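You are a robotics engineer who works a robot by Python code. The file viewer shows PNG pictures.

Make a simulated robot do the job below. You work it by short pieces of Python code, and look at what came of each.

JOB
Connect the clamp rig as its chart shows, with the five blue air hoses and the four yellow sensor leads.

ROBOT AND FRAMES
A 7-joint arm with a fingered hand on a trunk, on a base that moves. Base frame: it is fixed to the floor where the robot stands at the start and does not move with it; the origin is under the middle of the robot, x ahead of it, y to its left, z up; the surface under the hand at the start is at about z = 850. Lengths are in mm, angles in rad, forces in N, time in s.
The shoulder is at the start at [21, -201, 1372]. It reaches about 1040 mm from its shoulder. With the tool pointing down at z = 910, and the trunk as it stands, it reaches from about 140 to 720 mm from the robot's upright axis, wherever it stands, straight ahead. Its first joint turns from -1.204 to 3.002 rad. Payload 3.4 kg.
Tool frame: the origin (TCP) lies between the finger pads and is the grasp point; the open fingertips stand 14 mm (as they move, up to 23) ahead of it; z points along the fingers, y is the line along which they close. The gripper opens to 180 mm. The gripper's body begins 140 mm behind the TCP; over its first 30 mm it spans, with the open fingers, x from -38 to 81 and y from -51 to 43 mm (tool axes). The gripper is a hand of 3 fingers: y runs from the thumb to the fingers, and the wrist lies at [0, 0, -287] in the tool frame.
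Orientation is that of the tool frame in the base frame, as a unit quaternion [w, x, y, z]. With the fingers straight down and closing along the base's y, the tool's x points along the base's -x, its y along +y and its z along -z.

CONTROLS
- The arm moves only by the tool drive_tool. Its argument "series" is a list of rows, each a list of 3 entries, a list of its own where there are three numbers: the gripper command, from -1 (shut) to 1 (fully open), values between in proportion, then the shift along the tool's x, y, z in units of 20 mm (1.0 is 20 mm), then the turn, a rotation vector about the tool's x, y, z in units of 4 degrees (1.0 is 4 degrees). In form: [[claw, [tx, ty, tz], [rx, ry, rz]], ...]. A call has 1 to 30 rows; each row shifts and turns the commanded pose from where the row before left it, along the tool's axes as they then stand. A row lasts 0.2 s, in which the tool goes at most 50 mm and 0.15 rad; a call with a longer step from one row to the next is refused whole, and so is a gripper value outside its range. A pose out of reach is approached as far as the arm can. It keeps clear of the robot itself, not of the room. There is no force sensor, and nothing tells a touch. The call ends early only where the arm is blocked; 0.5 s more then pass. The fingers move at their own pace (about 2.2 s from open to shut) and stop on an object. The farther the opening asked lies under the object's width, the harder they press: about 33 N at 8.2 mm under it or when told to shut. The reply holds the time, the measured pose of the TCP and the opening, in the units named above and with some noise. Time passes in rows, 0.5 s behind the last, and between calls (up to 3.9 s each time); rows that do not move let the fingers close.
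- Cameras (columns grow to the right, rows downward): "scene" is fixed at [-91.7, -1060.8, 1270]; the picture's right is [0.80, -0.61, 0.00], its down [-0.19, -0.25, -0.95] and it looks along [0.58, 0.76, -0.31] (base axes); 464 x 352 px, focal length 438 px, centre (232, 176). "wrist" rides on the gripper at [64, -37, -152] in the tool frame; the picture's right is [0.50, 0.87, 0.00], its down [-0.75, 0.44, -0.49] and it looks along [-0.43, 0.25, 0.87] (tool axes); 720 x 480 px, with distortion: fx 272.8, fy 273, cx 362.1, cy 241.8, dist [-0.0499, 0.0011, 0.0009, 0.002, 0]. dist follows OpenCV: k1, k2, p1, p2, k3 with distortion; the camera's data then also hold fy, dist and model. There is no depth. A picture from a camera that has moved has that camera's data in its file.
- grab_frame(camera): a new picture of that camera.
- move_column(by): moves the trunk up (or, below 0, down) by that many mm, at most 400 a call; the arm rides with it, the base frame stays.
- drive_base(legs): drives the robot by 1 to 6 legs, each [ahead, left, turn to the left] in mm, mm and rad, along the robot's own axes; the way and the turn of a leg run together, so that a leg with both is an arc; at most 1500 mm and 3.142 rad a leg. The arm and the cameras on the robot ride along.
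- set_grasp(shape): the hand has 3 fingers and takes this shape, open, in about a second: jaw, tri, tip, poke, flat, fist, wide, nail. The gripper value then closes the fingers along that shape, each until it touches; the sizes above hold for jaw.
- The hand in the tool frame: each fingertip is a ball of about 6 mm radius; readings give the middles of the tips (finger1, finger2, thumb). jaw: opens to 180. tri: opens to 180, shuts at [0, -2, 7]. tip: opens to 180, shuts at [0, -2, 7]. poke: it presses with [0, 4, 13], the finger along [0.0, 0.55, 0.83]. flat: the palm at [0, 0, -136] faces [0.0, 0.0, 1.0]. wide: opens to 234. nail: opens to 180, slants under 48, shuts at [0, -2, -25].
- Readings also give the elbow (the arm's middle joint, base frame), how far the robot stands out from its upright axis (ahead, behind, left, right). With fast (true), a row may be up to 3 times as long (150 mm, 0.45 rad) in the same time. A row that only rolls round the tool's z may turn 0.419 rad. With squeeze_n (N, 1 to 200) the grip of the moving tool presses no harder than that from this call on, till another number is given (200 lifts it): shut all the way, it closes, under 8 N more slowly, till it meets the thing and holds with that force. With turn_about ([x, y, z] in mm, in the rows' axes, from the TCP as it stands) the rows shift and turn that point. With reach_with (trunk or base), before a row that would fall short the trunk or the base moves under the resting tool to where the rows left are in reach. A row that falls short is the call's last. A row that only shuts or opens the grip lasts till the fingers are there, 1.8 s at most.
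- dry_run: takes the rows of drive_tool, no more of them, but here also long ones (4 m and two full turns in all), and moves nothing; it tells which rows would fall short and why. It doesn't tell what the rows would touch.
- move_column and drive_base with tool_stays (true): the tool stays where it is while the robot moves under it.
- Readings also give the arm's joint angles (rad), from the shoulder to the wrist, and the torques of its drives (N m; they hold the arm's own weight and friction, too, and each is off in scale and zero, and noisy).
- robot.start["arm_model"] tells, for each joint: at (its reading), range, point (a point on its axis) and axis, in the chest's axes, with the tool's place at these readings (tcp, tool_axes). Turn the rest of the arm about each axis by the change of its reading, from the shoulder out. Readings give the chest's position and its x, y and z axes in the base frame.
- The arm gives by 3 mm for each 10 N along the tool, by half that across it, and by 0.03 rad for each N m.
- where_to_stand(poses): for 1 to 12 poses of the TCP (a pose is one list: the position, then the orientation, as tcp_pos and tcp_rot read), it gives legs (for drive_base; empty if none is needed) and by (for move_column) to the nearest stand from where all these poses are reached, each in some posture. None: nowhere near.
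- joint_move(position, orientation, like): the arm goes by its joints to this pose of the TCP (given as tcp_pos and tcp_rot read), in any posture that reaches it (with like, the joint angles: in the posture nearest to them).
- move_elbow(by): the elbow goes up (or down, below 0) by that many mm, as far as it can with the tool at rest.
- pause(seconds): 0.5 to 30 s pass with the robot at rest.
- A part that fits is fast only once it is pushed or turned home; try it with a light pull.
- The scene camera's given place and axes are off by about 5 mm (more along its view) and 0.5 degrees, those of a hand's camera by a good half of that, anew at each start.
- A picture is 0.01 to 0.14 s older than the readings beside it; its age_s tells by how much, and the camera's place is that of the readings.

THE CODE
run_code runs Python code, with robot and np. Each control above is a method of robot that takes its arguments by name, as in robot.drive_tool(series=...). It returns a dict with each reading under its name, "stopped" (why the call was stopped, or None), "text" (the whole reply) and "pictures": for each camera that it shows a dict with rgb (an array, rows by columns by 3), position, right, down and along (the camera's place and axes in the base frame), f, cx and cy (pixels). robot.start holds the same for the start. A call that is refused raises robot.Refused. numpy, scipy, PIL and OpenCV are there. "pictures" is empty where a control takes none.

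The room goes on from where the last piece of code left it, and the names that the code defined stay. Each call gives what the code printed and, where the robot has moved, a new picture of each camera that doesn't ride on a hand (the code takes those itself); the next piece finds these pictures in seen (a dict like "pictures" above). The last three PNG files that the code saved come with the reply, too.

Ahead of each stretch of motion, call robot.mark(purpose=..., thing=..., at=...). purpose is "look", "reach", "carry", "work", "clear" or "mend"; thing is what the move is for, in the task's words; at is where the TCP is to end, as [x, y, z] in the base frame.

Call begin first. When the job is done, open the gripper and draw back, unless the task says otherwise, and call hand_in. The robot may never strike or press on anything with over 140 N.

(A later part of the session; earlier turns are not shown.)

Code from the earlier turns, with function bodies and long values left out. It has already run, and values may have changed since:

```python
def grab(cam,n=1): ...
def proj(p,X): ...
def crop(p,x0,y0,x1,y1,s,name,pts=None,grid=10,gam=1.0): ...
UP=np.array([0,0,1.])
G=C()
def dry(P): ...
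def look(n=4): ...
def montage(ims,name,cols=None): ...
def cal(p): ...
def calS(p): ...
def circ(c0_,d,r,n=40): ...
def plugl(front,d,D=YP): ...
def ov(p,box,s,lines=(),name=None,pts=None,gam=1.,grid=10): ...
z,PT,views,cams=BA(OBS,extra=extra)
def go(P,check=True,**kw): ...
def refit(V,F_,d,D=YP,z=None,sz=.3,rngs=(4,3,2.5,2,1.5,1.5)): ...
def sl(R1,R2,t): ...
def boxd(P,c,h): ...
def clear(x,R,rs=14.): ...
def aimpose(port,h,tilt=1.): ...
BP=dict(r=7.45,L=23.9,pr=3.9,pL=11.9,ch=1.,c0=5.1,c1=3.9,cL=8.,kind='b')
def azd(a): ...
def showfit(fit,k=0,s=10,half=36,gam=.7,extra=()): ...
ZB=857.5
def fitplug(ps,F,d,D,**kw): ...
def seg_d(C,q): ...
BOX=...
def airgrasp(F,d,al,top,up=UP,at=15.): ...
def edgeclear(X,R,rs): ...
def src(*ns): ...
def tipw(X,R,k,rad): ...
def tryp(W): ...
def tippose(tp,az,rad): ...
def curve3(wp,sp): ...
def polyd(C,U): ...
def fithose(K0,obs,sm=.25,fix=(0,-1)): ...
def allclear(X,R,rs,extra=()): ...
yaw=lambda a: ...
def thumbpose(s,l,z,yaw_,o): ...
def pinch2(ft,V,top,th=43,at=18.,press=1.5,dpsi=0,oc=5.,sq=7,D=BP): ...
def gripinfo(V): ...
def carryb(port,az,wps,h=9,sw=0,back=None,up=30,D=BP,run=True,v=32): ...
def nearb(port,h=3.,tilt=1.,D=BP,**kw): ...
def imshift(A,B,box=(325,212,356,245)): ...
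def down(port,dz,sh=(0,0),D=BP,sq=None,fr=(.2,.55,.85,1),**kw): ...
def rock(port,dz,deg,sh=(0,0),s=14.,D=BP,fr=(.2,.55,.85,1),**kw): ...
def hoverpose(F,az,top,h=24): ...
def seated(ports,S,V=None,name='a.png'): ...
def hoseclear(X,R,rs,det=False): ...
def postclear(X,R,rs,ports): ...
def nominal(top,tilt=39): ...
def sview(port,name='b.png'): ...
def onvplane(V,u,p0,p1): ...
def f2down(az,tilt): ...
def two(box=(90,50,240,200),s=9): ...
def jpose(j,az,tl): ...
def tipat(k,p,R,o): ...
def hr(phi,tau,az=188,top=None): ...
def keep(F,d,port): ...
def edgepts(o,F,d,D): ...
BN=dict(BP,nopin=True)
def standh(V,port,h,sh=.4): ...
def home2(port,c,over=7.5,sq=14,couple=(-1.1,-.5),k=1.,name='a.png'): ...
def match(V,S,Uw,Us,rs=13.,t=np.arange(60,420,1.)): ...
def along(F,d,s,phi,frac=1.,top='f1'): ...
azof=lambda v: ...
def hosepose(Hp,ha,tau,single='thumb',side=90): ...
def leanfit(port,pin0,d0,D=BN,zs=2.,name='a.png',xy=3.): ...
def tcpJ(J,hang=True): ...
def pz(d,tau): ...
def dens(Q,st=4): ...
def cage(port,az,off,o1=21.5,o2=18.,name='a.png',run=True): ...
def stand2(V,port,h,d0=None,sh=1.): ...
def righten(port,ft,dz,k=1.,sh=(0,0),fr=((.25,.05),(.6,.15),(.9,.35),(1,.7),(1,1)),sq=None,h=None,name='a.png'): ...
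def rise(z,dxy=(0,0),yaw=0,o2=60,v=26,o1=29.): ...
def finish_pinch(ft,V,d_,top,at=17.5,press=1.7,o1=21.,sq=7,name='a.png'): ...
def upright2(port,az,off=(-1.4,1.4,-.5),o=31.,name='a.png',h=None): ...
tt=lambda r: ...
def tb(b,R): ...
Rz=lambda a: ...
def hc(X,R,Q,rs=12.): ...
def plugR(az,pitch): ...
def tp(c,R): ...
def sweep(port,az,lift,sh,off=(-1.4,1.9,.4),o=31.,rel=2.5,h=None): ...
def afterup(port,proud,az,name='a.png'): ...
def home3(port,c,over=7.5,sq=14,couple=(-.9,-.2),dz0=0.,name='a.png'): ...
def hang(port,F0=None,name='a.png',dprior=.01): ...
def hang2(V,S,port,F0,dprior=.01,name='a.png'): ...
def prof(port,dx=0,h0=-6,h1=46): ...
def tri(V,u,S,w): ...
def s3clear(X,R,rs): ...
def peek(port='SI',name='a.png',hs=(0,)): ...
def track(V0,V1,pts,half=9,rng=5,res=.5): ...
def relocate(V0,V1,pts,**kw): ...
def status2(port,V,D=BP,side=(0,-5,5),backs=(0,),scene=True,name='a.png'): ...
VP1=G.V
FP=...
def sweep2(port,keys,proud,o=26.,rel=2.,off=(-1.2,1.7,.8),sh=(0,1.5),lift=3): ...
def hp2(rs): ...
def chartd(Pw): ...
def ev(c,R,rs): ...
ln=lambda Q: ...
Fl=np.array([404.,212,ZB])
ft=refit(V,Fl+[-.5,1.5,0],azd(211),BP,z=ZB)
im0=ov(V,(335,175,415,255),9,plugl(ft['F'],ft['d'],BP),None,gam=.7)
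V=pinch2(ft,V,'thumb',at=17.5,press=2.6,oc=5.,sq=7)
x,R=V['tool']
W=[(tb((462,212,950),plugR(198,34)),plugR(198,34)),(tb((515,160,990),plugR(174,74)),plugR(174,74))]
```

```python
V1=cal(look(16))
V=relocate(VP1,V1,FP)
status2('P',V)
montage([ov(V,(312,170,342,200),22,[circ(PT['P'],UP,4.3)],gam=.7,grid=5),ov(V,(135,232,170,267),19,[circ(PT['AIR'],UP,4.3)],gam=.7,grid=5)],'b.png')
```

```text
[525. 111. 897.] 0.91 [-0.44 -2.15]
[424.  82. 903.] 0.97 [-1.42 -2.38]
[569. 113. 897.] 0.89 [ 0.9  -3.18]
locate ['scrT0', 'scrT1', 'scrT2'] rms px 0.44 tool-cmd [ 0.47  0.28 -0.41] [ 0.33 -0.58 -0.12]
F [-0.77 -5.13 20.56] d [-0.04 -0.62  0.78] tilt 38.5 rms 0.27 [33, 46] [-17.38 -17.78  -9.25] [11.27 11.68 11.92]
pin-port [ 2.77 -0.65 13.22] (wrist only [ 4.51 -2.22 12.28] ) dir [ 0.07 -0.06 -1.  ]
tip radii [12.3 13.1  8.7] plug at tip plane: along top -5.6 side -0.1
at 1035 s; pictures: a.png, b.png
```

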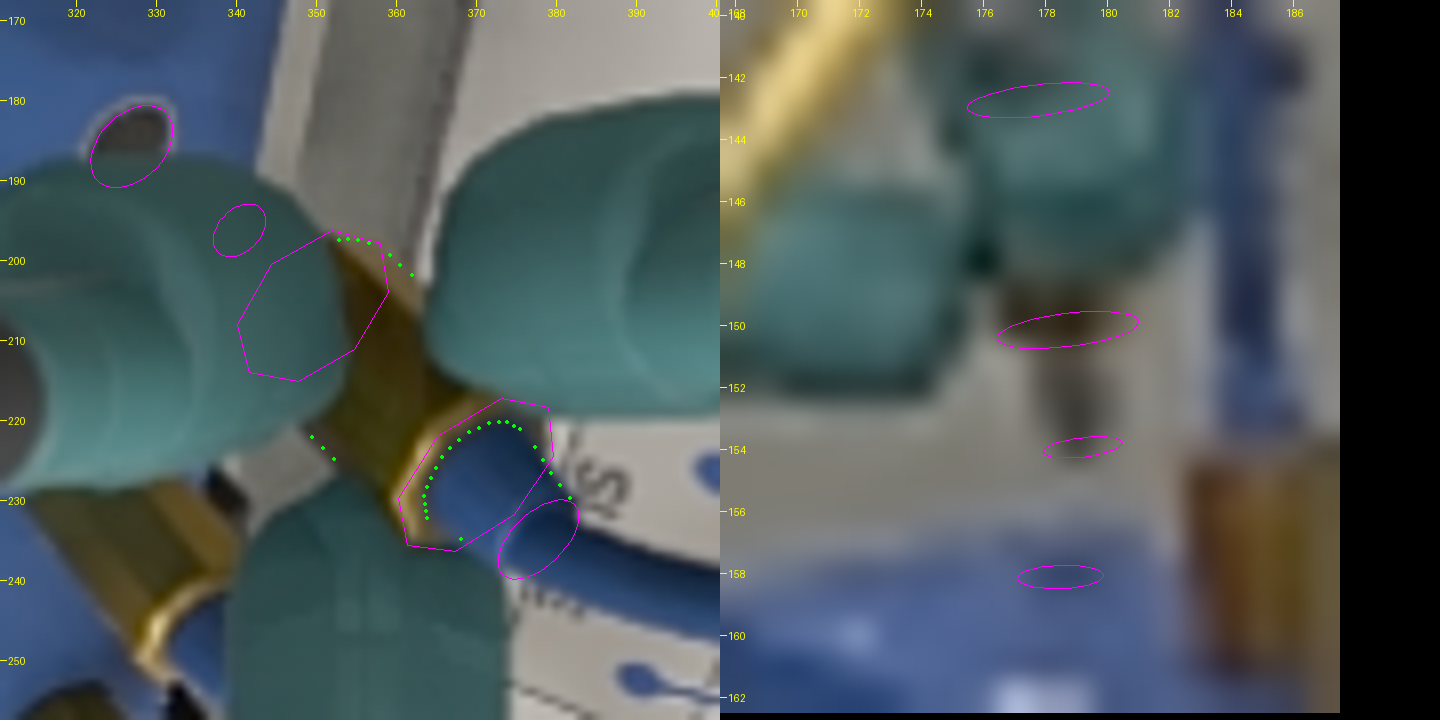

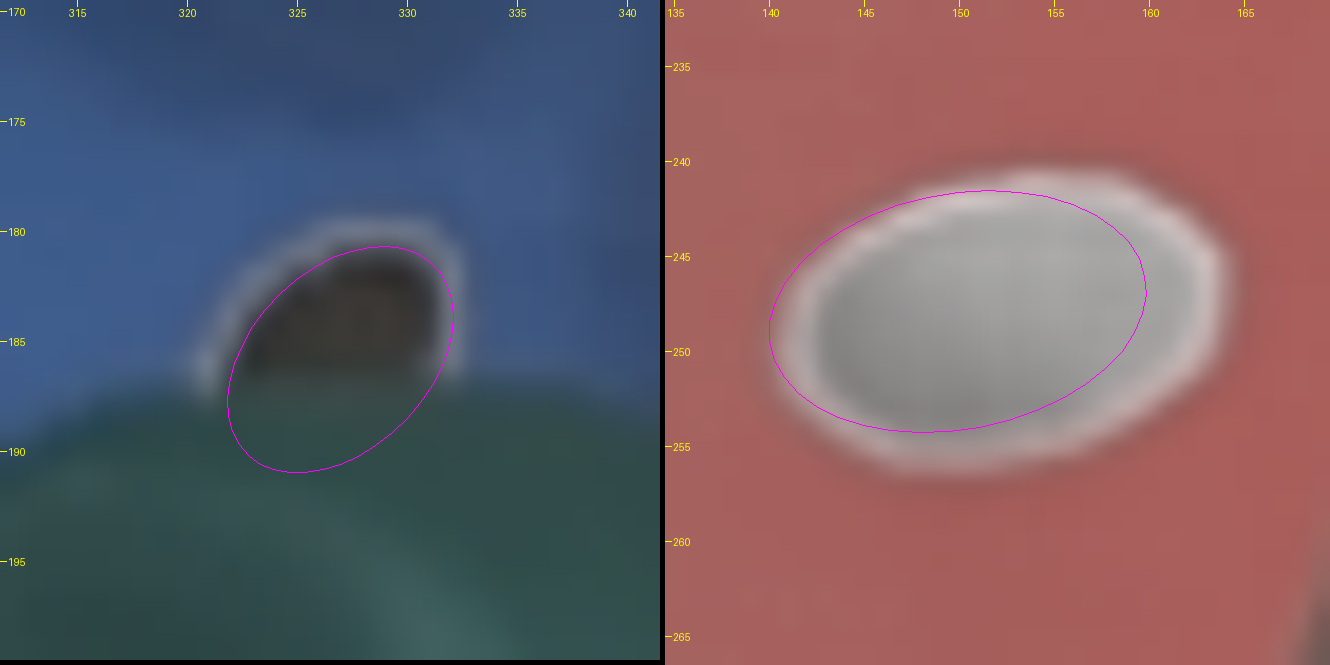

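```python
G.pin=G.pin-np.array([.5,-.3,0])
port='P';h=3.5
X,R=aimpose(port,0,.8);h0=(G.pin-PT[port])[2];R0=G.R.copy();X0=aimpose(port,0,0)[0]
robot.mark(purpose='work',thing=G.thing+' into P',at=(X-UP*12).tolist())
go([(X0+(X-X0)*t+UP*(h+(h0-h)*u),sl(R0,R,t),G.o) for t,u in((.5,.6),(.9,.2),(1,0))])
V=relocate(V,cal(look(16)),FP);status2('P',V);sview('P')
```

```text
t 1036.1 stop None tcp [548.2  91.8 933.6] err [ 0.15 -0.92  1.48] rot err [ 0.02 -0.79 -0.03] open 14.5
  tips [[11.2, 5.1, 7.1], [-11.7, 6.0, 6.1], [-0.8, -8.7, 5.9]] q [0.888, 1.1, -1.649, 1.925, 0.187, -1.065, 1.813]
[525. 111. 897.] 0.95 [-0.83 -2.88]
[424.  82. 903.] 0.99 [-1.51 -2.42]
[447.  83. 903.] 0.88 [-1.4  -2.52]
[569. 113. 897.] 0.96 [ 0.44 -3.78]
locate ['scrT0', 'scrT1', 'scrT2', 'scrT3'] rms px 0.30 tool-cmd [0.27 1.16 0.82] [ 0.2  -0.42  0.01]
F [-0.89 -4.64 20.58] d [-0.05 -0.6   0.8 ] tilt 36.9 rms 0.33 [33, 45] [-17.23 -17.39  -9.31] [11.22 11.73 12.06]
pin-port [0.8  0.   4.97] (wrist only [ 2.   -1.16  3.74] ) dir [ 0.03 -0.04 -1.  ]
tip radii [12.3 13.1  8.7] plug at tip plane: along top -5.5 side -0.0
at 1036 s; pictures: scene, a.png, b.png
```

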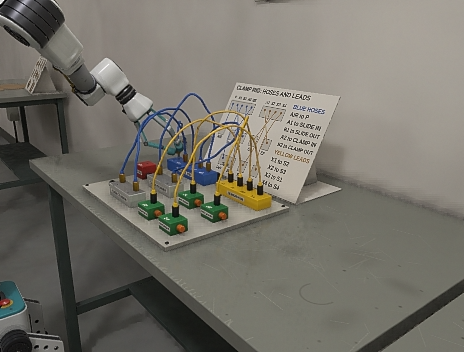

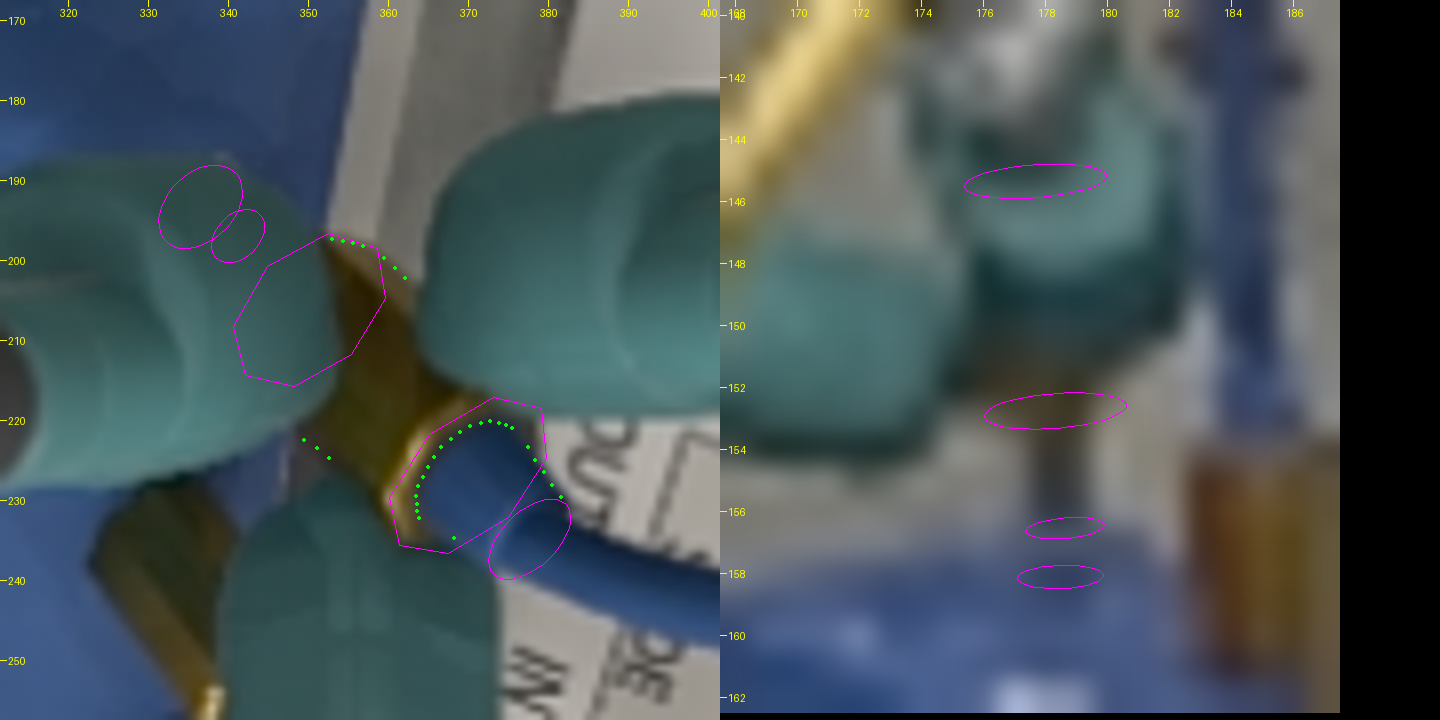

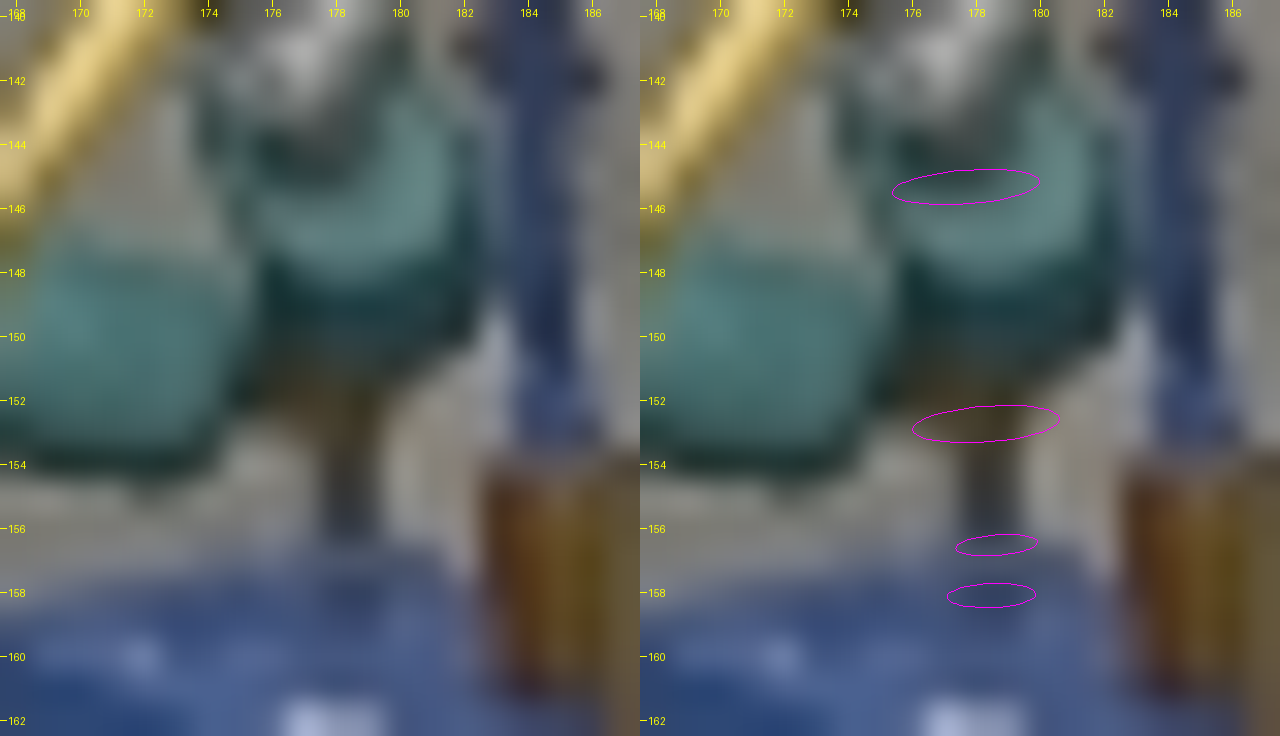

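```python
def downP(dz,sh=(0,0),sq=None,fr=(.2,.55,.85,1),o=None):
    V0=G.V;o0=V0['tool'][0]-G.x
    go([(G.x+np.r_[np.array(sh)*min(1,2*t),-dz*t],G.R,G.o if o is None else o) for t in fr],**({} if sq is None else dict(squeeze_n=sq)))
    V=relocate(V0,cal(look(16)),FP);status2('P',V,backs=(0,2))
    print('deflection change',(G.V['tool'][0]-G.x-o0).round(1),'hand moved',(V['tool'][0]-V0['tool'][0]).round(1),'plug shift px',imshift(V0,G.V).round(1))
    u=proj(G.S,PT['P'])[0].round()
    montage([crop(v,320,175,390,245,7,None,gam=.7) for v in(V0,G.V)]+[crop(G.S,u[0]-10,u[1]-17,u[0]+10,u[1]+3,24,None,grid=2,gam=.8)],'b.png')
downP(8.3,(-.3,.2))
```

```text
t 1037.3 stop None tcp [548.1  93.9 925.4] err [0.35 0.98 1.58] rot err [ 0.02 -0.79 -0.03] open 14.6
  tips [[11.2, 5.1, 7.1], [-11.7, 6.0, 6.1], [-0.8, -8.7, 5.9]] q [0.876, 1.089, -1.649, 1.906, 0.175, -1.056, 1.822]
[424.  82. 903.] 0.98 [-1.88 -1.98]
[569. 113. 897.] 0.96 [-0.82 -1.36]
[534.  52. 897.] 0.98 [-0.62 -2.92]
locate ['scrT0', 'scrT1', 'scrT2'] rms px 0.27 tool-cmd [0.52 1.4  1.44] [ 0.17 -0.6  -0.16]
F [-1.14 -4.82 20.11] d [-0.08 -0.61  0.78] tilt 38.3 rms 0.34 [30, 40] [-17.24 -16.85  -8.79] [11.07 11.87 11.82]
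pin-port [-0.03  0.18 -2.43] (wrist only [ 1.03 -1.06 -4.12] ) dir [ 0.01 -0.05 -1.  ]
tip radii [12.3 13.1  8.7] plug at tip plane: along top -5.4 side 0.1
deflection change [0.2 0.2 0.6] hand moved [-0.1  0.4 -7.7] plug shift px [2.9 5.9]
at 1038 s; pictures: scene, a.png, b.png
```

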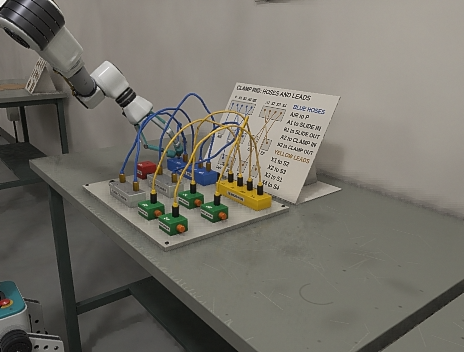

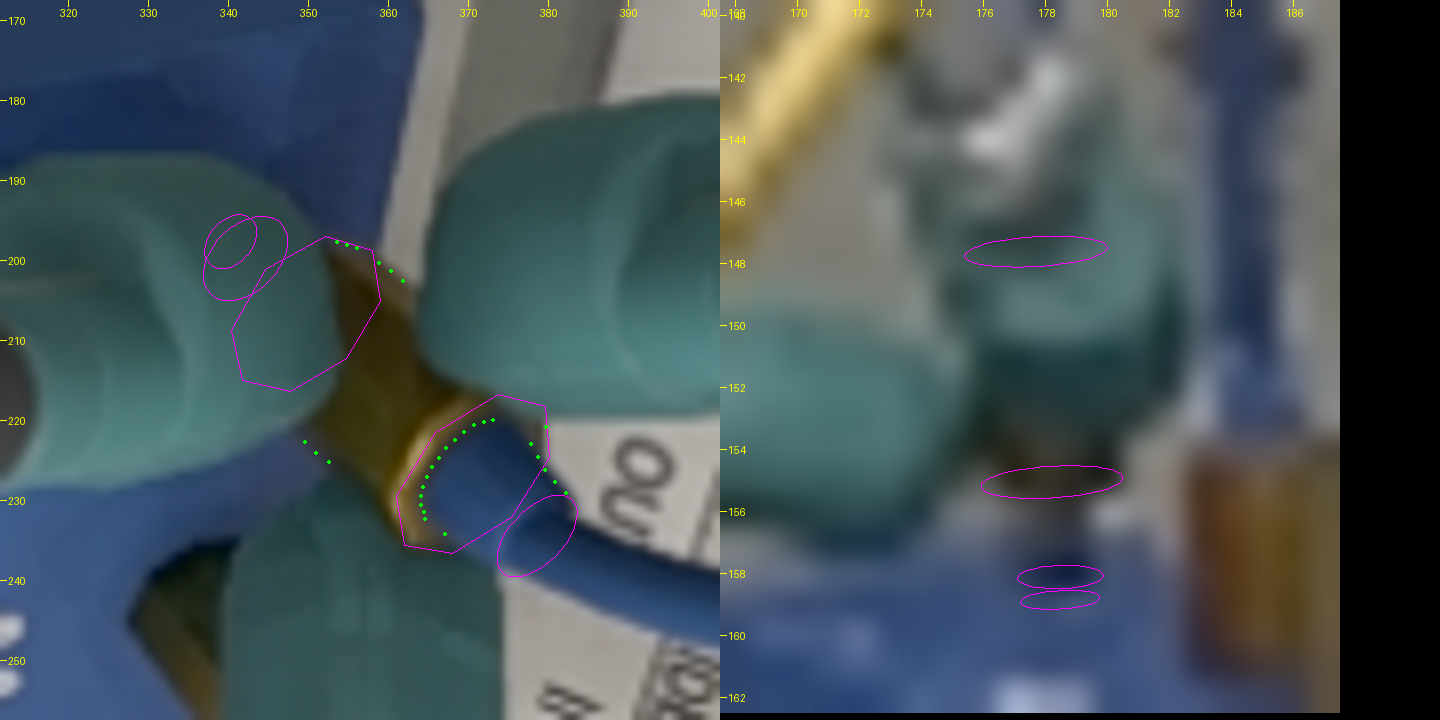

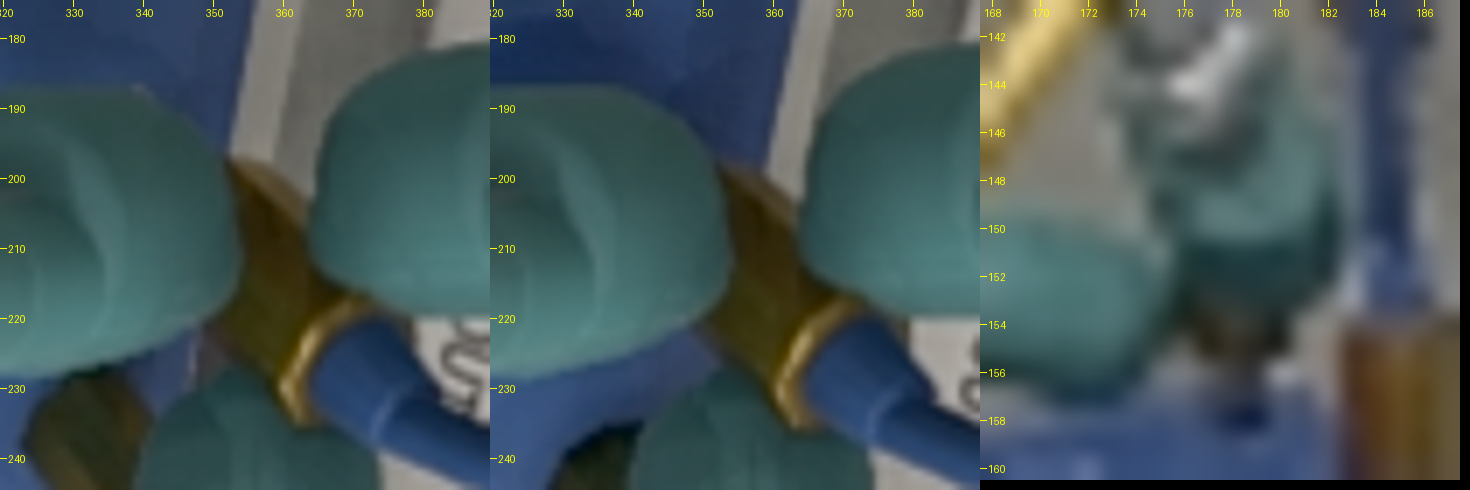

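```python
downP(4.6,(.6,-1.2),sq=8.5)
```

```text
t 1038.9 stop None tcp [548.   91.9 921.3] err [-0.35  0.18  2.08] rot err [-0.04 -0.7  -0.06] open 15.1
  tips [[11.3, 6.6, 7.1], [-11.7, 6.0, 6.1], [0.4, -7.6, 5.4]] q [0.871, 1.086, -1.648, 1.894, 0.169, -1.047, 1.824]
[525. 111. 897.] 0.99 [-0.33 -3.15]
[424.  82. 903.] 0.95 [-1.76 -3.58]
[447.  83. 903.] 0.91 [-1.16 -3.7 ]
[569. 113. 897.] 0.99 [ 0.4  -3.25]
[534.  52. 897.] 0.98 [-0.1  -4.08]
locate ['scrT0', 'scrT1', 'scrT2', 'scrT3', 'scrT4'] rms px 0.17 tool-cmd [0.82 1.69 3.77] [ 0.07 -0.78 -0.11]
F [-1.45 -6.18 21.66] d [-0.02 -0.73  0.68] tilt 47.0 rms 0.25 [30, 25] [-19.55 -19.29 -10.09] [12.48 11.1  12.97]
pin-port [-0.67  0.36 -6.65] (wrist only [ 1.11 -0.99 -6.02] ) dir [-0.11  0.06 -0.99]
tip radii [13.1 13.1  7.6] plug at tip plane: along top -9.5 side -1.0
deflection change [0.3 0.3 2.3] hand moved [ 0.9 -0.9 -2.3] plug shift px [0.8 0.7]
at 1039 s; pictures: scene, a.png, b.png
```

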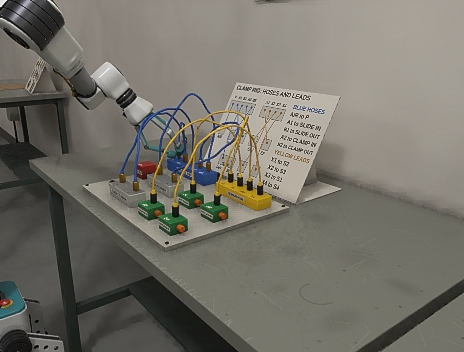

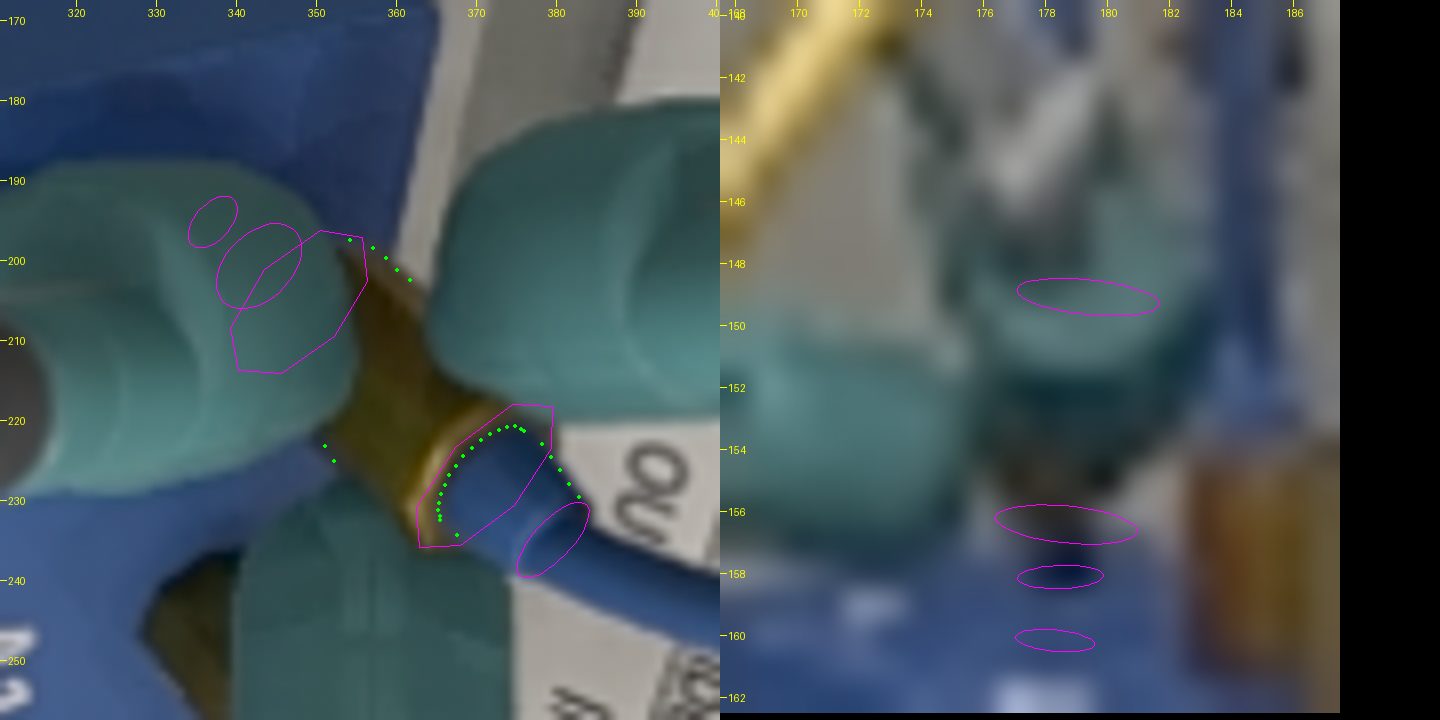

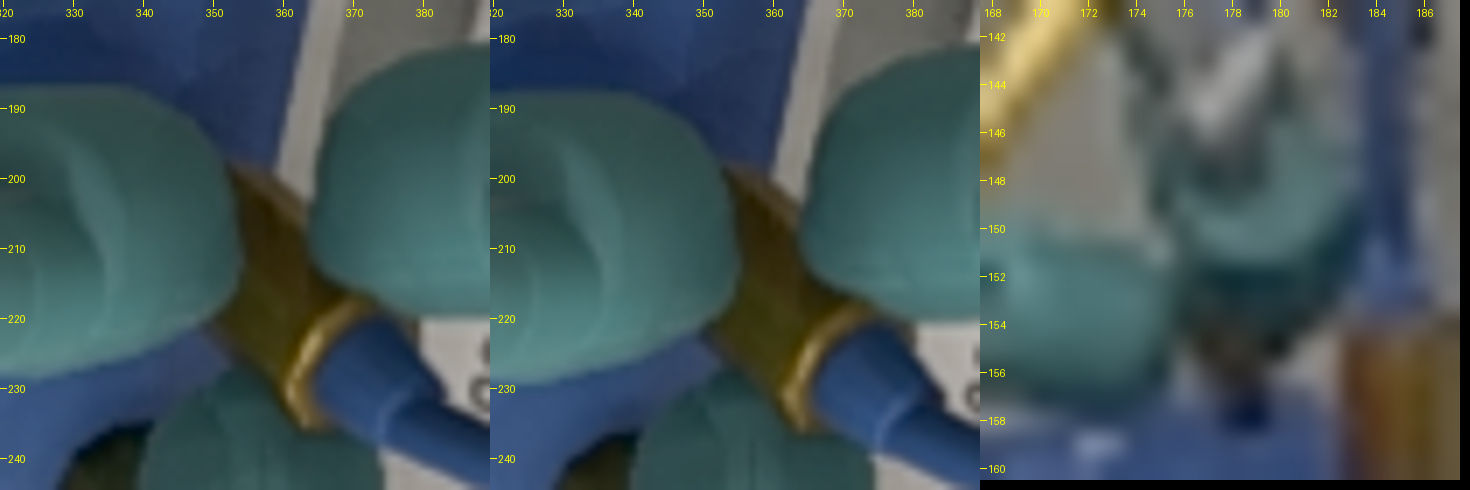

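```python
print(proj(G.S,[[538,97,897],[530,100,897]]))
downP(3.2,(.2,0),sq=10)
```

```text
[[172.09 158.52]
 [169.35 158.73]]
t 1040.1 stop None tcp [548.8  92.5 921.1] err [0.25 0.78 5.08] rot err [ 0.02 -0.79 -0.03] open 14.6
  tips [[11.3, 5.8, 5.8], [-10.9, 6.3, 5.8], [0.4, -7.6, 5.4]] q [0.866, 1.084, -1.648, 1.888, 0.162, -1.045, 1.829]
[525. 111. 897.] 0.97 [-2.3   0.45]
[424.  82. 903.] 0.98 [-2.03 -0.84]
[447.  83. 903.] 0.91 [-2.23 -0.64]
[569. 113. 897.] 0.98 [-2.17 -0.62]
[534.  52. 897.] 0.97 [-1.87 -0.78]
locate ['scrT0', 'scrT1', 'scrT2', 'scrT3', 'scrT4'] rms px 0.50 tool-cmd [0.26 1.94 4.6 ] [ 0.12 -0.78 -0.27]
F [-1.31 -6.55 21.48] d [ 0.   -0.76  0.65] tilt 49.8 rms 0.31 [28, 32] [-19.54 -19.95  -9.58] [13.26 10.23 13.07]
pin-port [-1.78  1.4  -9.03] (wrist only [ 0.31 -0.26 -8.12] ) dir [-0.15  0.1  -0.98]
tip radii [12.7 12.6  7.6] plug at tip plane: along top -10.6 side -1.4
deflection change [-0.6  0.3  0.8] hand moved [-0.4  0.3 -2.4] plug shift px [1.4 1.6]
at 1040 s; pictures: scene, a.png, b.png
```

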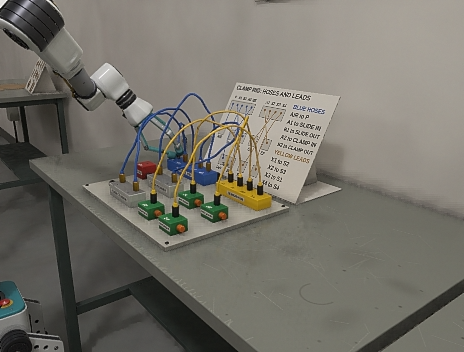

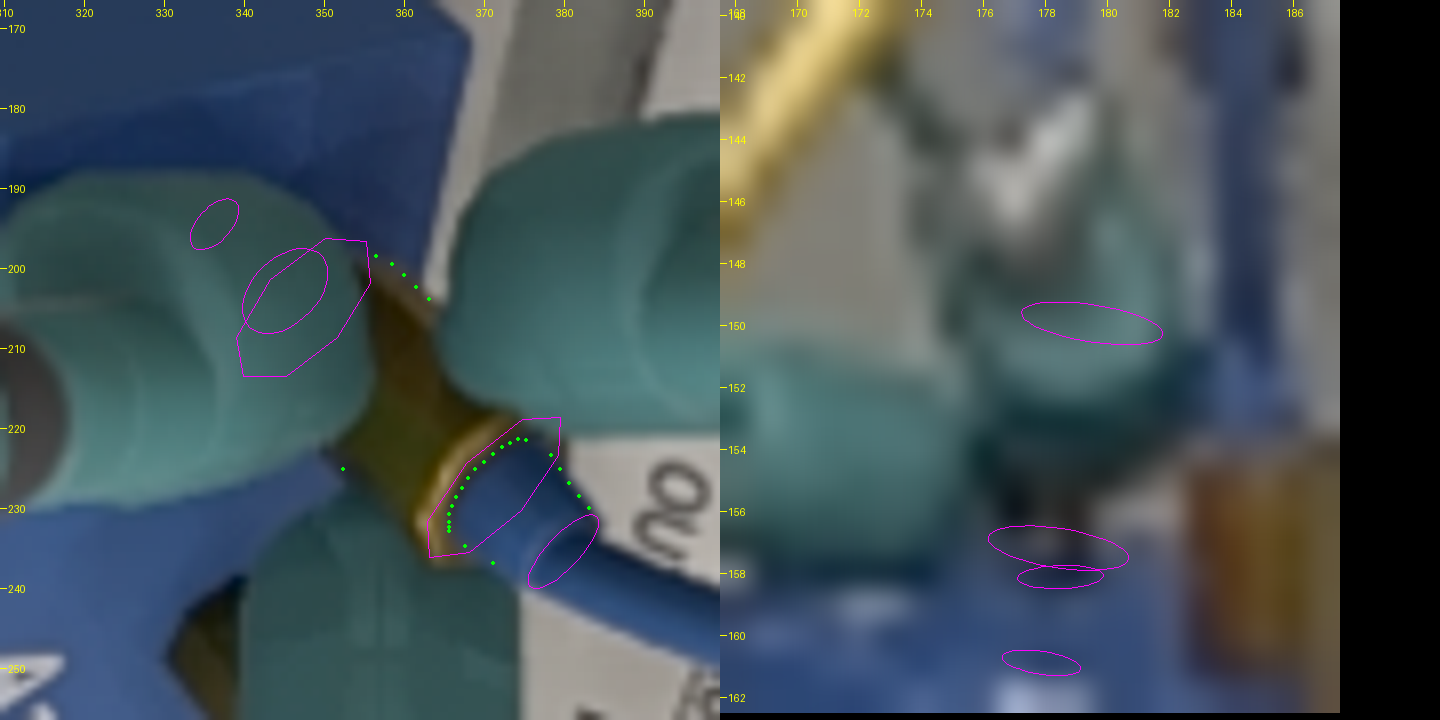

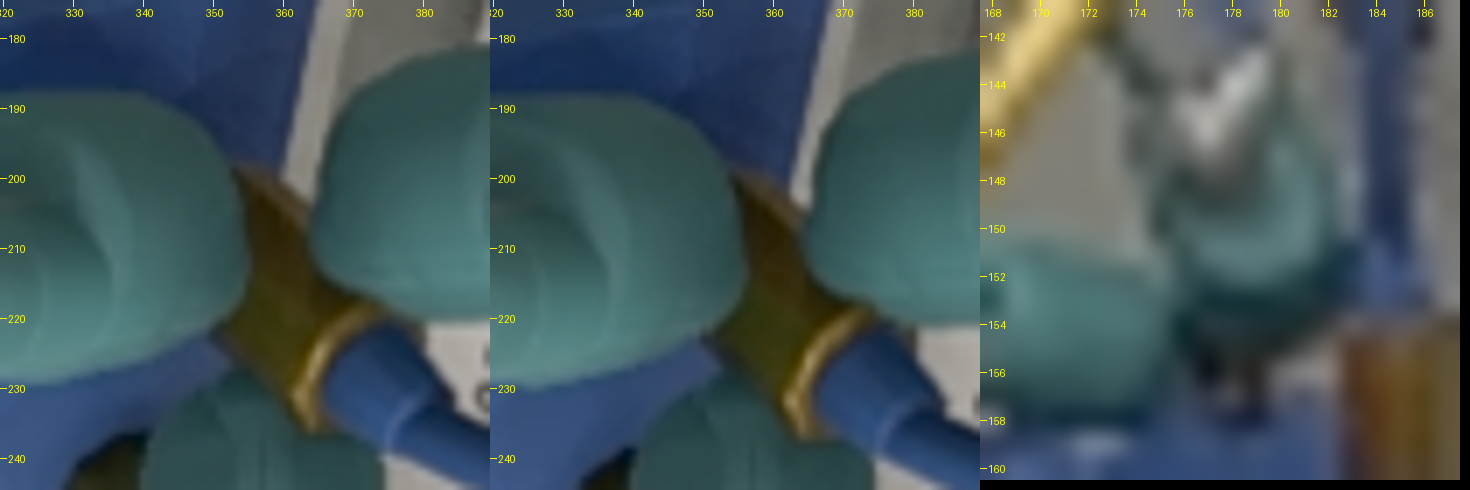

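```python
V=G.V;x,R=V['tool']
S=calS(grab('scene',96));u=proj(S,PT['P'])[0].round()
ims=[]
for h in (4.5,6.5,8.5):
    p=PT['P']
    def pr(F,d):
        e=p-UP*1.-F;e=e-d*(e@d);return np.r_[e/.3,(F[2]-p[2]-h)/.1]
    f=fitplug([V],p+UP*h,-UP,BN,prior=pr,rngs=(3,2.5,2,1.5));print(h,f['F']-p,f['d'],f['n'],f['rms'])
    ims.append(ov(V,(335,185,390,245),9,plugl(f['F'],f['d'],BP),gam=.6,grid=5))
montage(ims,'a.png')
montage([crop(S,u[0]-7,u[1]-9,u[0]+7,u[1]+3,45,None,grid=1,gam=.6),ov(S,(u[0]-7,u[1]-9,u[0]+7,u[1]+3),45,[circ(PT['P']+UP*h,UP,7.1) for h in(4.5,8.5)],gam=.6,grid=1)],'b.png')
```

```text
4.5 [ 0.52 -0.1   4.49] [-0.07  0.03 -1.  ] [30] 0.18984299740222743
6.5 [0.19 0.51 6.47] [-0.01 -0.03 -1.  ] [31] 0.30688396779319405
8.5 [-0.34  1.4   8.46] [ 0.04 -0.07 -1.  ] [31] 0.46715759730763395
at 1040 s; pictures: a.png, b.png
```

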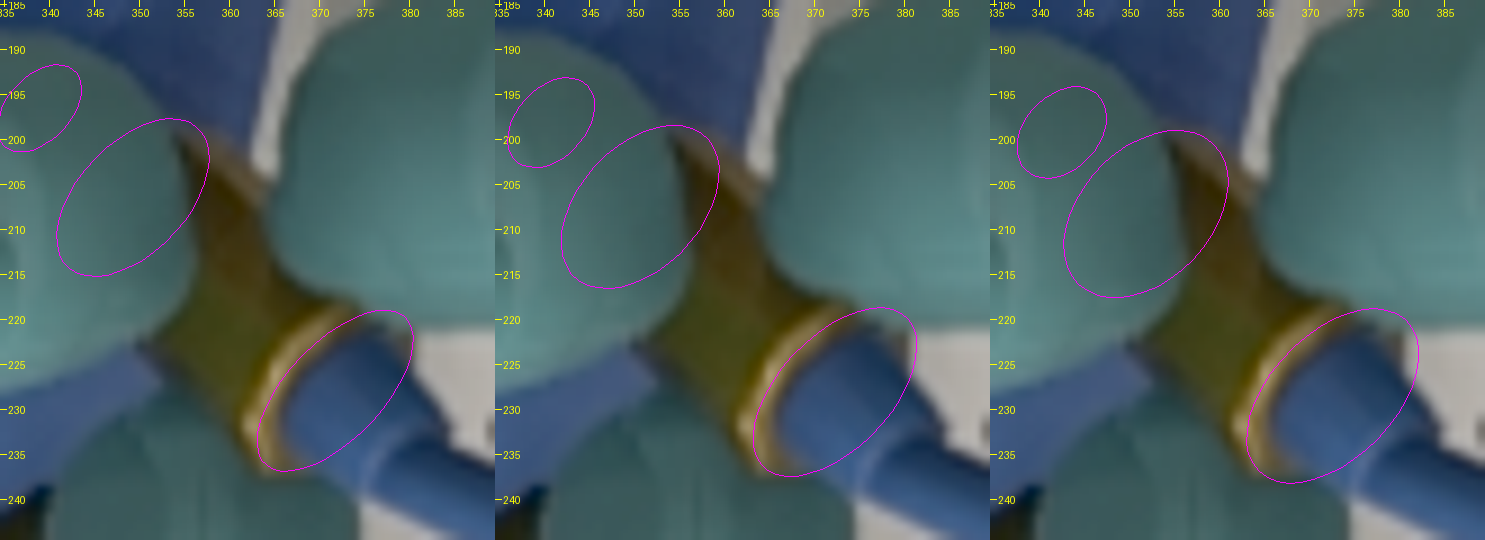

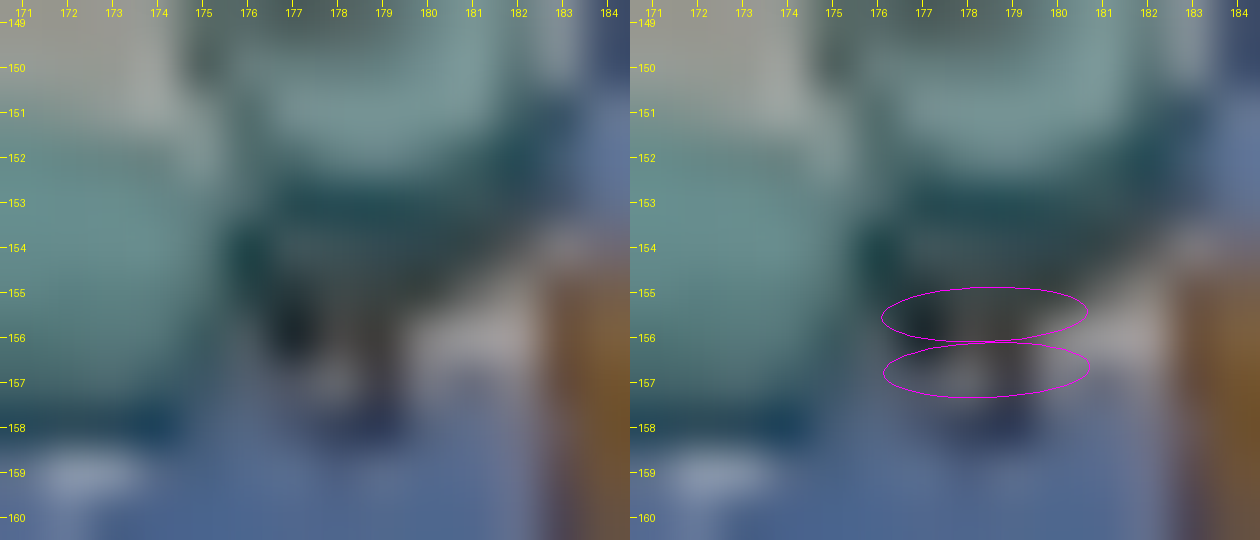

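```python
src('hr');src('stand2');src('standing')
Xs,Rs_=G.x.copy(),G.R.copy()
pre=[(Xs+UP*3.2,Rs_,G.o),(Xs+UP*3.2,Rs_,19.),(Xs+UP*9.,Rs_,26.)]
G.x=Xs+UP*9.
Psw=sweep2('P',[(172,33,122),(190,18,98),204],6.5,o=27,rel=0.)[1:]
G.x=Xs
P=pre+Psw
Qp=np.array([PT['P']+UP*h for h in np.arange(6.5,31,2.)])
for x_,R_,o in P:
    rs=12.3 if o<10 else 4.3+o*.56
    H=hp2(rs);Pw=H[:,:3]@R_.T+x_+[0,1,1]
    dpl=(np.linalg.norm(Pw[:,None]-Qp[None],axis=2)-H[:,3:4]-7.1).min()
    print(x_.round(1),o,'plug %.1f'%dpl,'manifold %.1f'%(boxd(Pw,*BOX[1])-H[:,3]).min(),{k:min(v) for k,v in hoseclear(x_,R_,rs).items() if k in('h4','h3')})
print(dry(P)[:60])
```

```text
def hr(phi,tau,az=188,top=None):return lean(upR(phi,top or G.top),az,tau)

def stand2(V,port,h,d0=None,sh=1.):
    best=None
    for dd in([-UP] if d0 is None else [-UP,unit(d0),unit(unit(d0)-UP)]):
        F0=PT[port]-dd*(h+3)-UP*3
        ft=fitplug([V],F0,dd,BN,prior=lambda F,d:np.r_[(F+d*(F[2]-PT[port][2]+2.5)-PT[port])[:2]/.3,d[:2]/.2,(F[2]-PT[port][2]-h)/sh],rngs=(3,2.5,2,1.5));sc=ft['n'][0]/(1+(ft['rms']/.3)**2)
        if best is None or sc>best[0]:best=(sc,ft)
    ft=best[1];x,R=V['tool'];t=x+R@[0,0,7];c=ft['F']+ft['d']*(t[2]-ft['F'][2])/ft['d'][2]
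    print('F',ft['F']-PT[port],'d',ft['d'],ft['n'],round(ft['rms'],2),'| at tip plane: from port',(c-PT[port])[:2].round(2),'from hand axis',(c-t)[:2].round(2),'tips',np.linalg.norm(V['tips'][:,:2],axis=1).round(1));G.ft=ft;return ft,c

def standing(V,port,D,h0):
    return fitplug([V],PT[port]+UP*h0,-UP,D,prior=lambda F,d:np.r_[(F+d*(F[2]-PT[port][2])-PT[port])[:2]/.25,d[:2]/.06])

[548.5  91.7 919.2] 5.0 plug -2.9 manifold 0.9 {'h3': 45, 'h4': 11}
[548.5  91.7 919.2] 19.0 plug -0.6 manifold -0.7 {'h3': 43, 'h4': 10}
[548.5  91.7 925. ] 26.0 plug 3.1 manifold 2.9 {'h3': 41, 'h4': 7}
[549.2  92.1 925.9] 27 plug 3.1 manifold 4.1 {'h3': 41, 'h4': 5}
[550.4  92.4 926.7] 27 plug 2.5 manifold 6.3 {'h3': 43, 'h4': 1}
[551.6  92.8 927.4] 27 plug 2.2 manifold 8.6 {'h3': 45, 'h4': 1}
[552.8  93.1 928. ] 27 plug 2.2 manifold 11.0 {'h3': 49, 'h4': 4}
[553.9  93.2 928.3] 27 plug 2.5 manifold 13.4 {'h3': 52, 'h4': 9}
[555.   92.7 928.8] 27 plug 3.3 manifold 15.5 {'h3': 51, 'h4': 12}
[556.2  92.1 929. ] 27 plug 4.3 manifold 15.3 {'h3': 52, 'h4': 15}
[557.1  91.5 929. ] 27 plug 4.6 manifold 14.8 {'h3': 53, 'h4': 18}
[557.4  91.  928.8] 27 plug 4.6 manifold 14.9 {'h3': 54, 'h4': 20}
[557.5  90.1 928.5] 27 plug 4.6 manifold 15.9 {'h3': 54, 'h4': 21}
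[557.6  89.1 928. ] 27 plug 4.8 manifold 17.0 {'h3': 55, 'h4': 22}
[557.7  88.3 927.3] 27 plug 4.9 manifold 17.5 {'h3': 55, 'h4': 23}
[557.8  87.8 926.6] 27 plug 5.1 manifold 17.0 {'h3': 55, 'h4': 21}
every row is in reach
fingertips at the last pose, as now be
at 1040 s; pictures: scene
```

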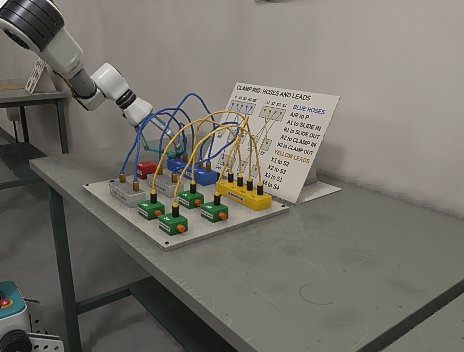

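```python
robot.mark(purpose='work',thing=G.thing+', regrip upright to press it home in P',at=Psw[-1][0].tolist())
V0=G.V
go(pre)
V=relocate(V0,cal(look(16)),FP);G.V=V
ft,c=stand2(V,'P',6.5,-UP+.1*azd(200),sh=3.)
S=calS(grab('scene',64));G.S=S;u=proj(S,PT['P'])[0].round()
montage([showfit(ft,s=9,half=40),ov(S,(u[0]-12,u[1]-19,u[0]+12,u[1]+5),30,plugl(ft['F'],ft['d'],BP)+[circ(PT['P'],UP,4.3)],gam=.8,grid=2)],'a.png')
```

```text
t 1041.9 stop None tcp [548.3  92.5 926.1] err [-0.25  0.78  1.08] rot err [ 0.26 -0.68 -0.13] open 25.3
  tips [[16.3, 9.3, 6.7], [-15.9, 8.9, 6.7], [0.0, -18.0, 6.5]] q [0.871, 1.093, -1.642, 1.908, 0.175, -1.054, 1.819]
[424.  82. 903.] 0.97 [-2.33 -1.92]
[569. 113. 897.] 0.96 [-1.92 -1.95]
[534.  52. 897.] 0.97 [-2.19 -1.91]
locate ['scrT0', 'scrT1', 'scrT2'] rms px 0.06 tool-cmd [-0.43  1.65  0.99] [-0.   -0.57 -0.1 ]
F [0.39 0.21 6.02] d [-0.03 -0.03 -1.  ] [64] 0.23 | at tip plane: from port [0.99 0.79] from hand axis [ 5.21 -1.48] tips [18.8 18.2 18. ]
at 1042 s; pictures: scene, a.png
```

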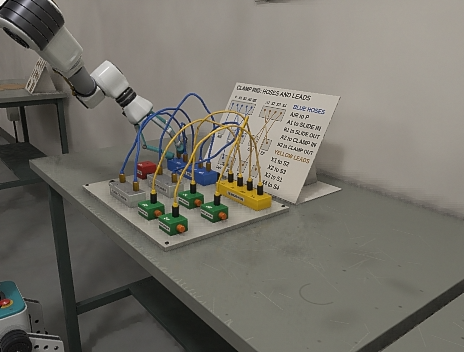

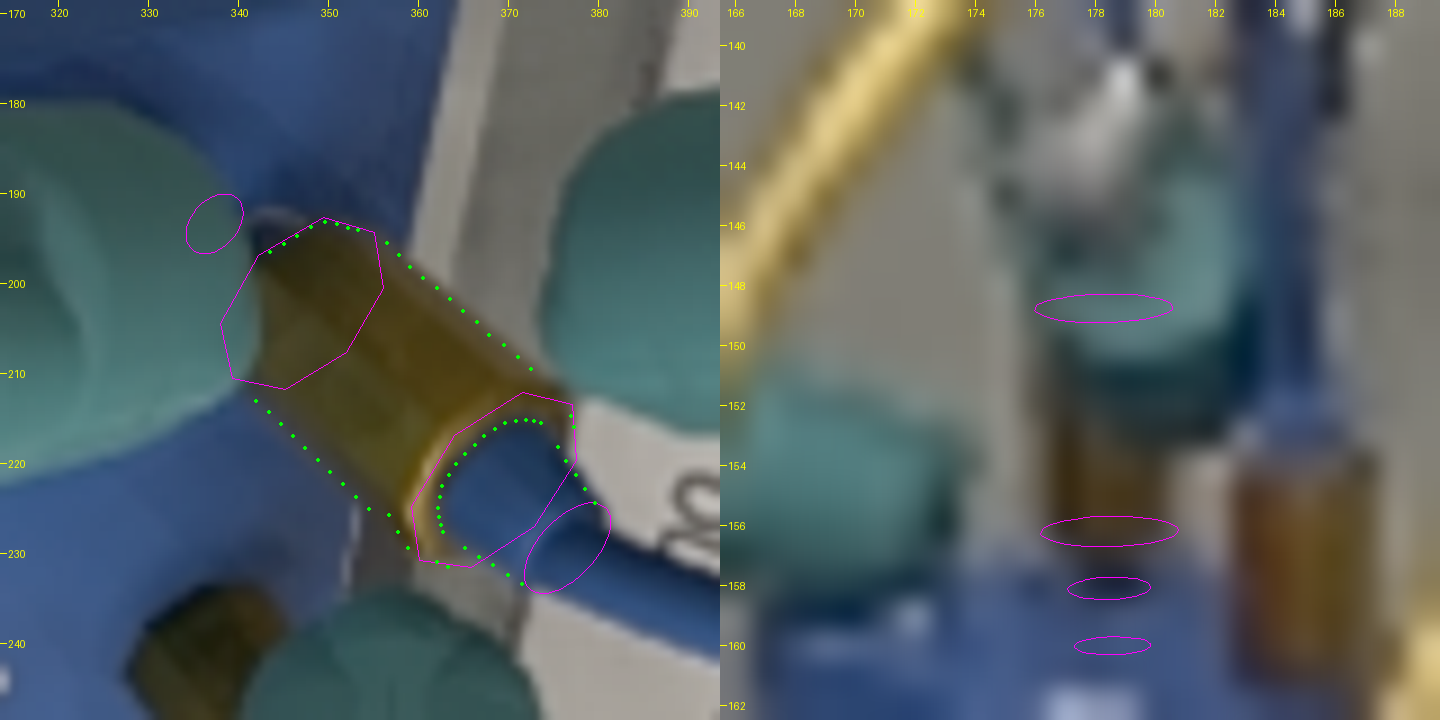

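```python
go(Psw)
ft,c=afterup('P',6.0,220)
```

```text
t 1045.0 stop None tcp [558.3  88.1 928.3] err [0.51 0.28 1.7 ] rot err [ 0.31 -0.67 -0.08] open 26.7
  tips [[16.3, 10.3, 6.7], [-17.7, 10.7, 7.3], [-0.3, -19.6, 6.1]] q [1.206, 0.902, -1.597, 1.485, 1.363, -1.243, 0.209]
locate ['AIR'] rms px 0.03 tool-cmd [-0.44  2.66  3.15] [ 0.31 -0.62 -0.15]
F [-0.06  0.82  6.17] d [-0.06 -0.03 -1.  ] [78] 0.33 | at tip plane: from port [1.03 1.35] from hand axis [0.2  0.35] tips [19.3 20.7 19.6]
at 1045 s; pictures: scene, a.png, b.png
```

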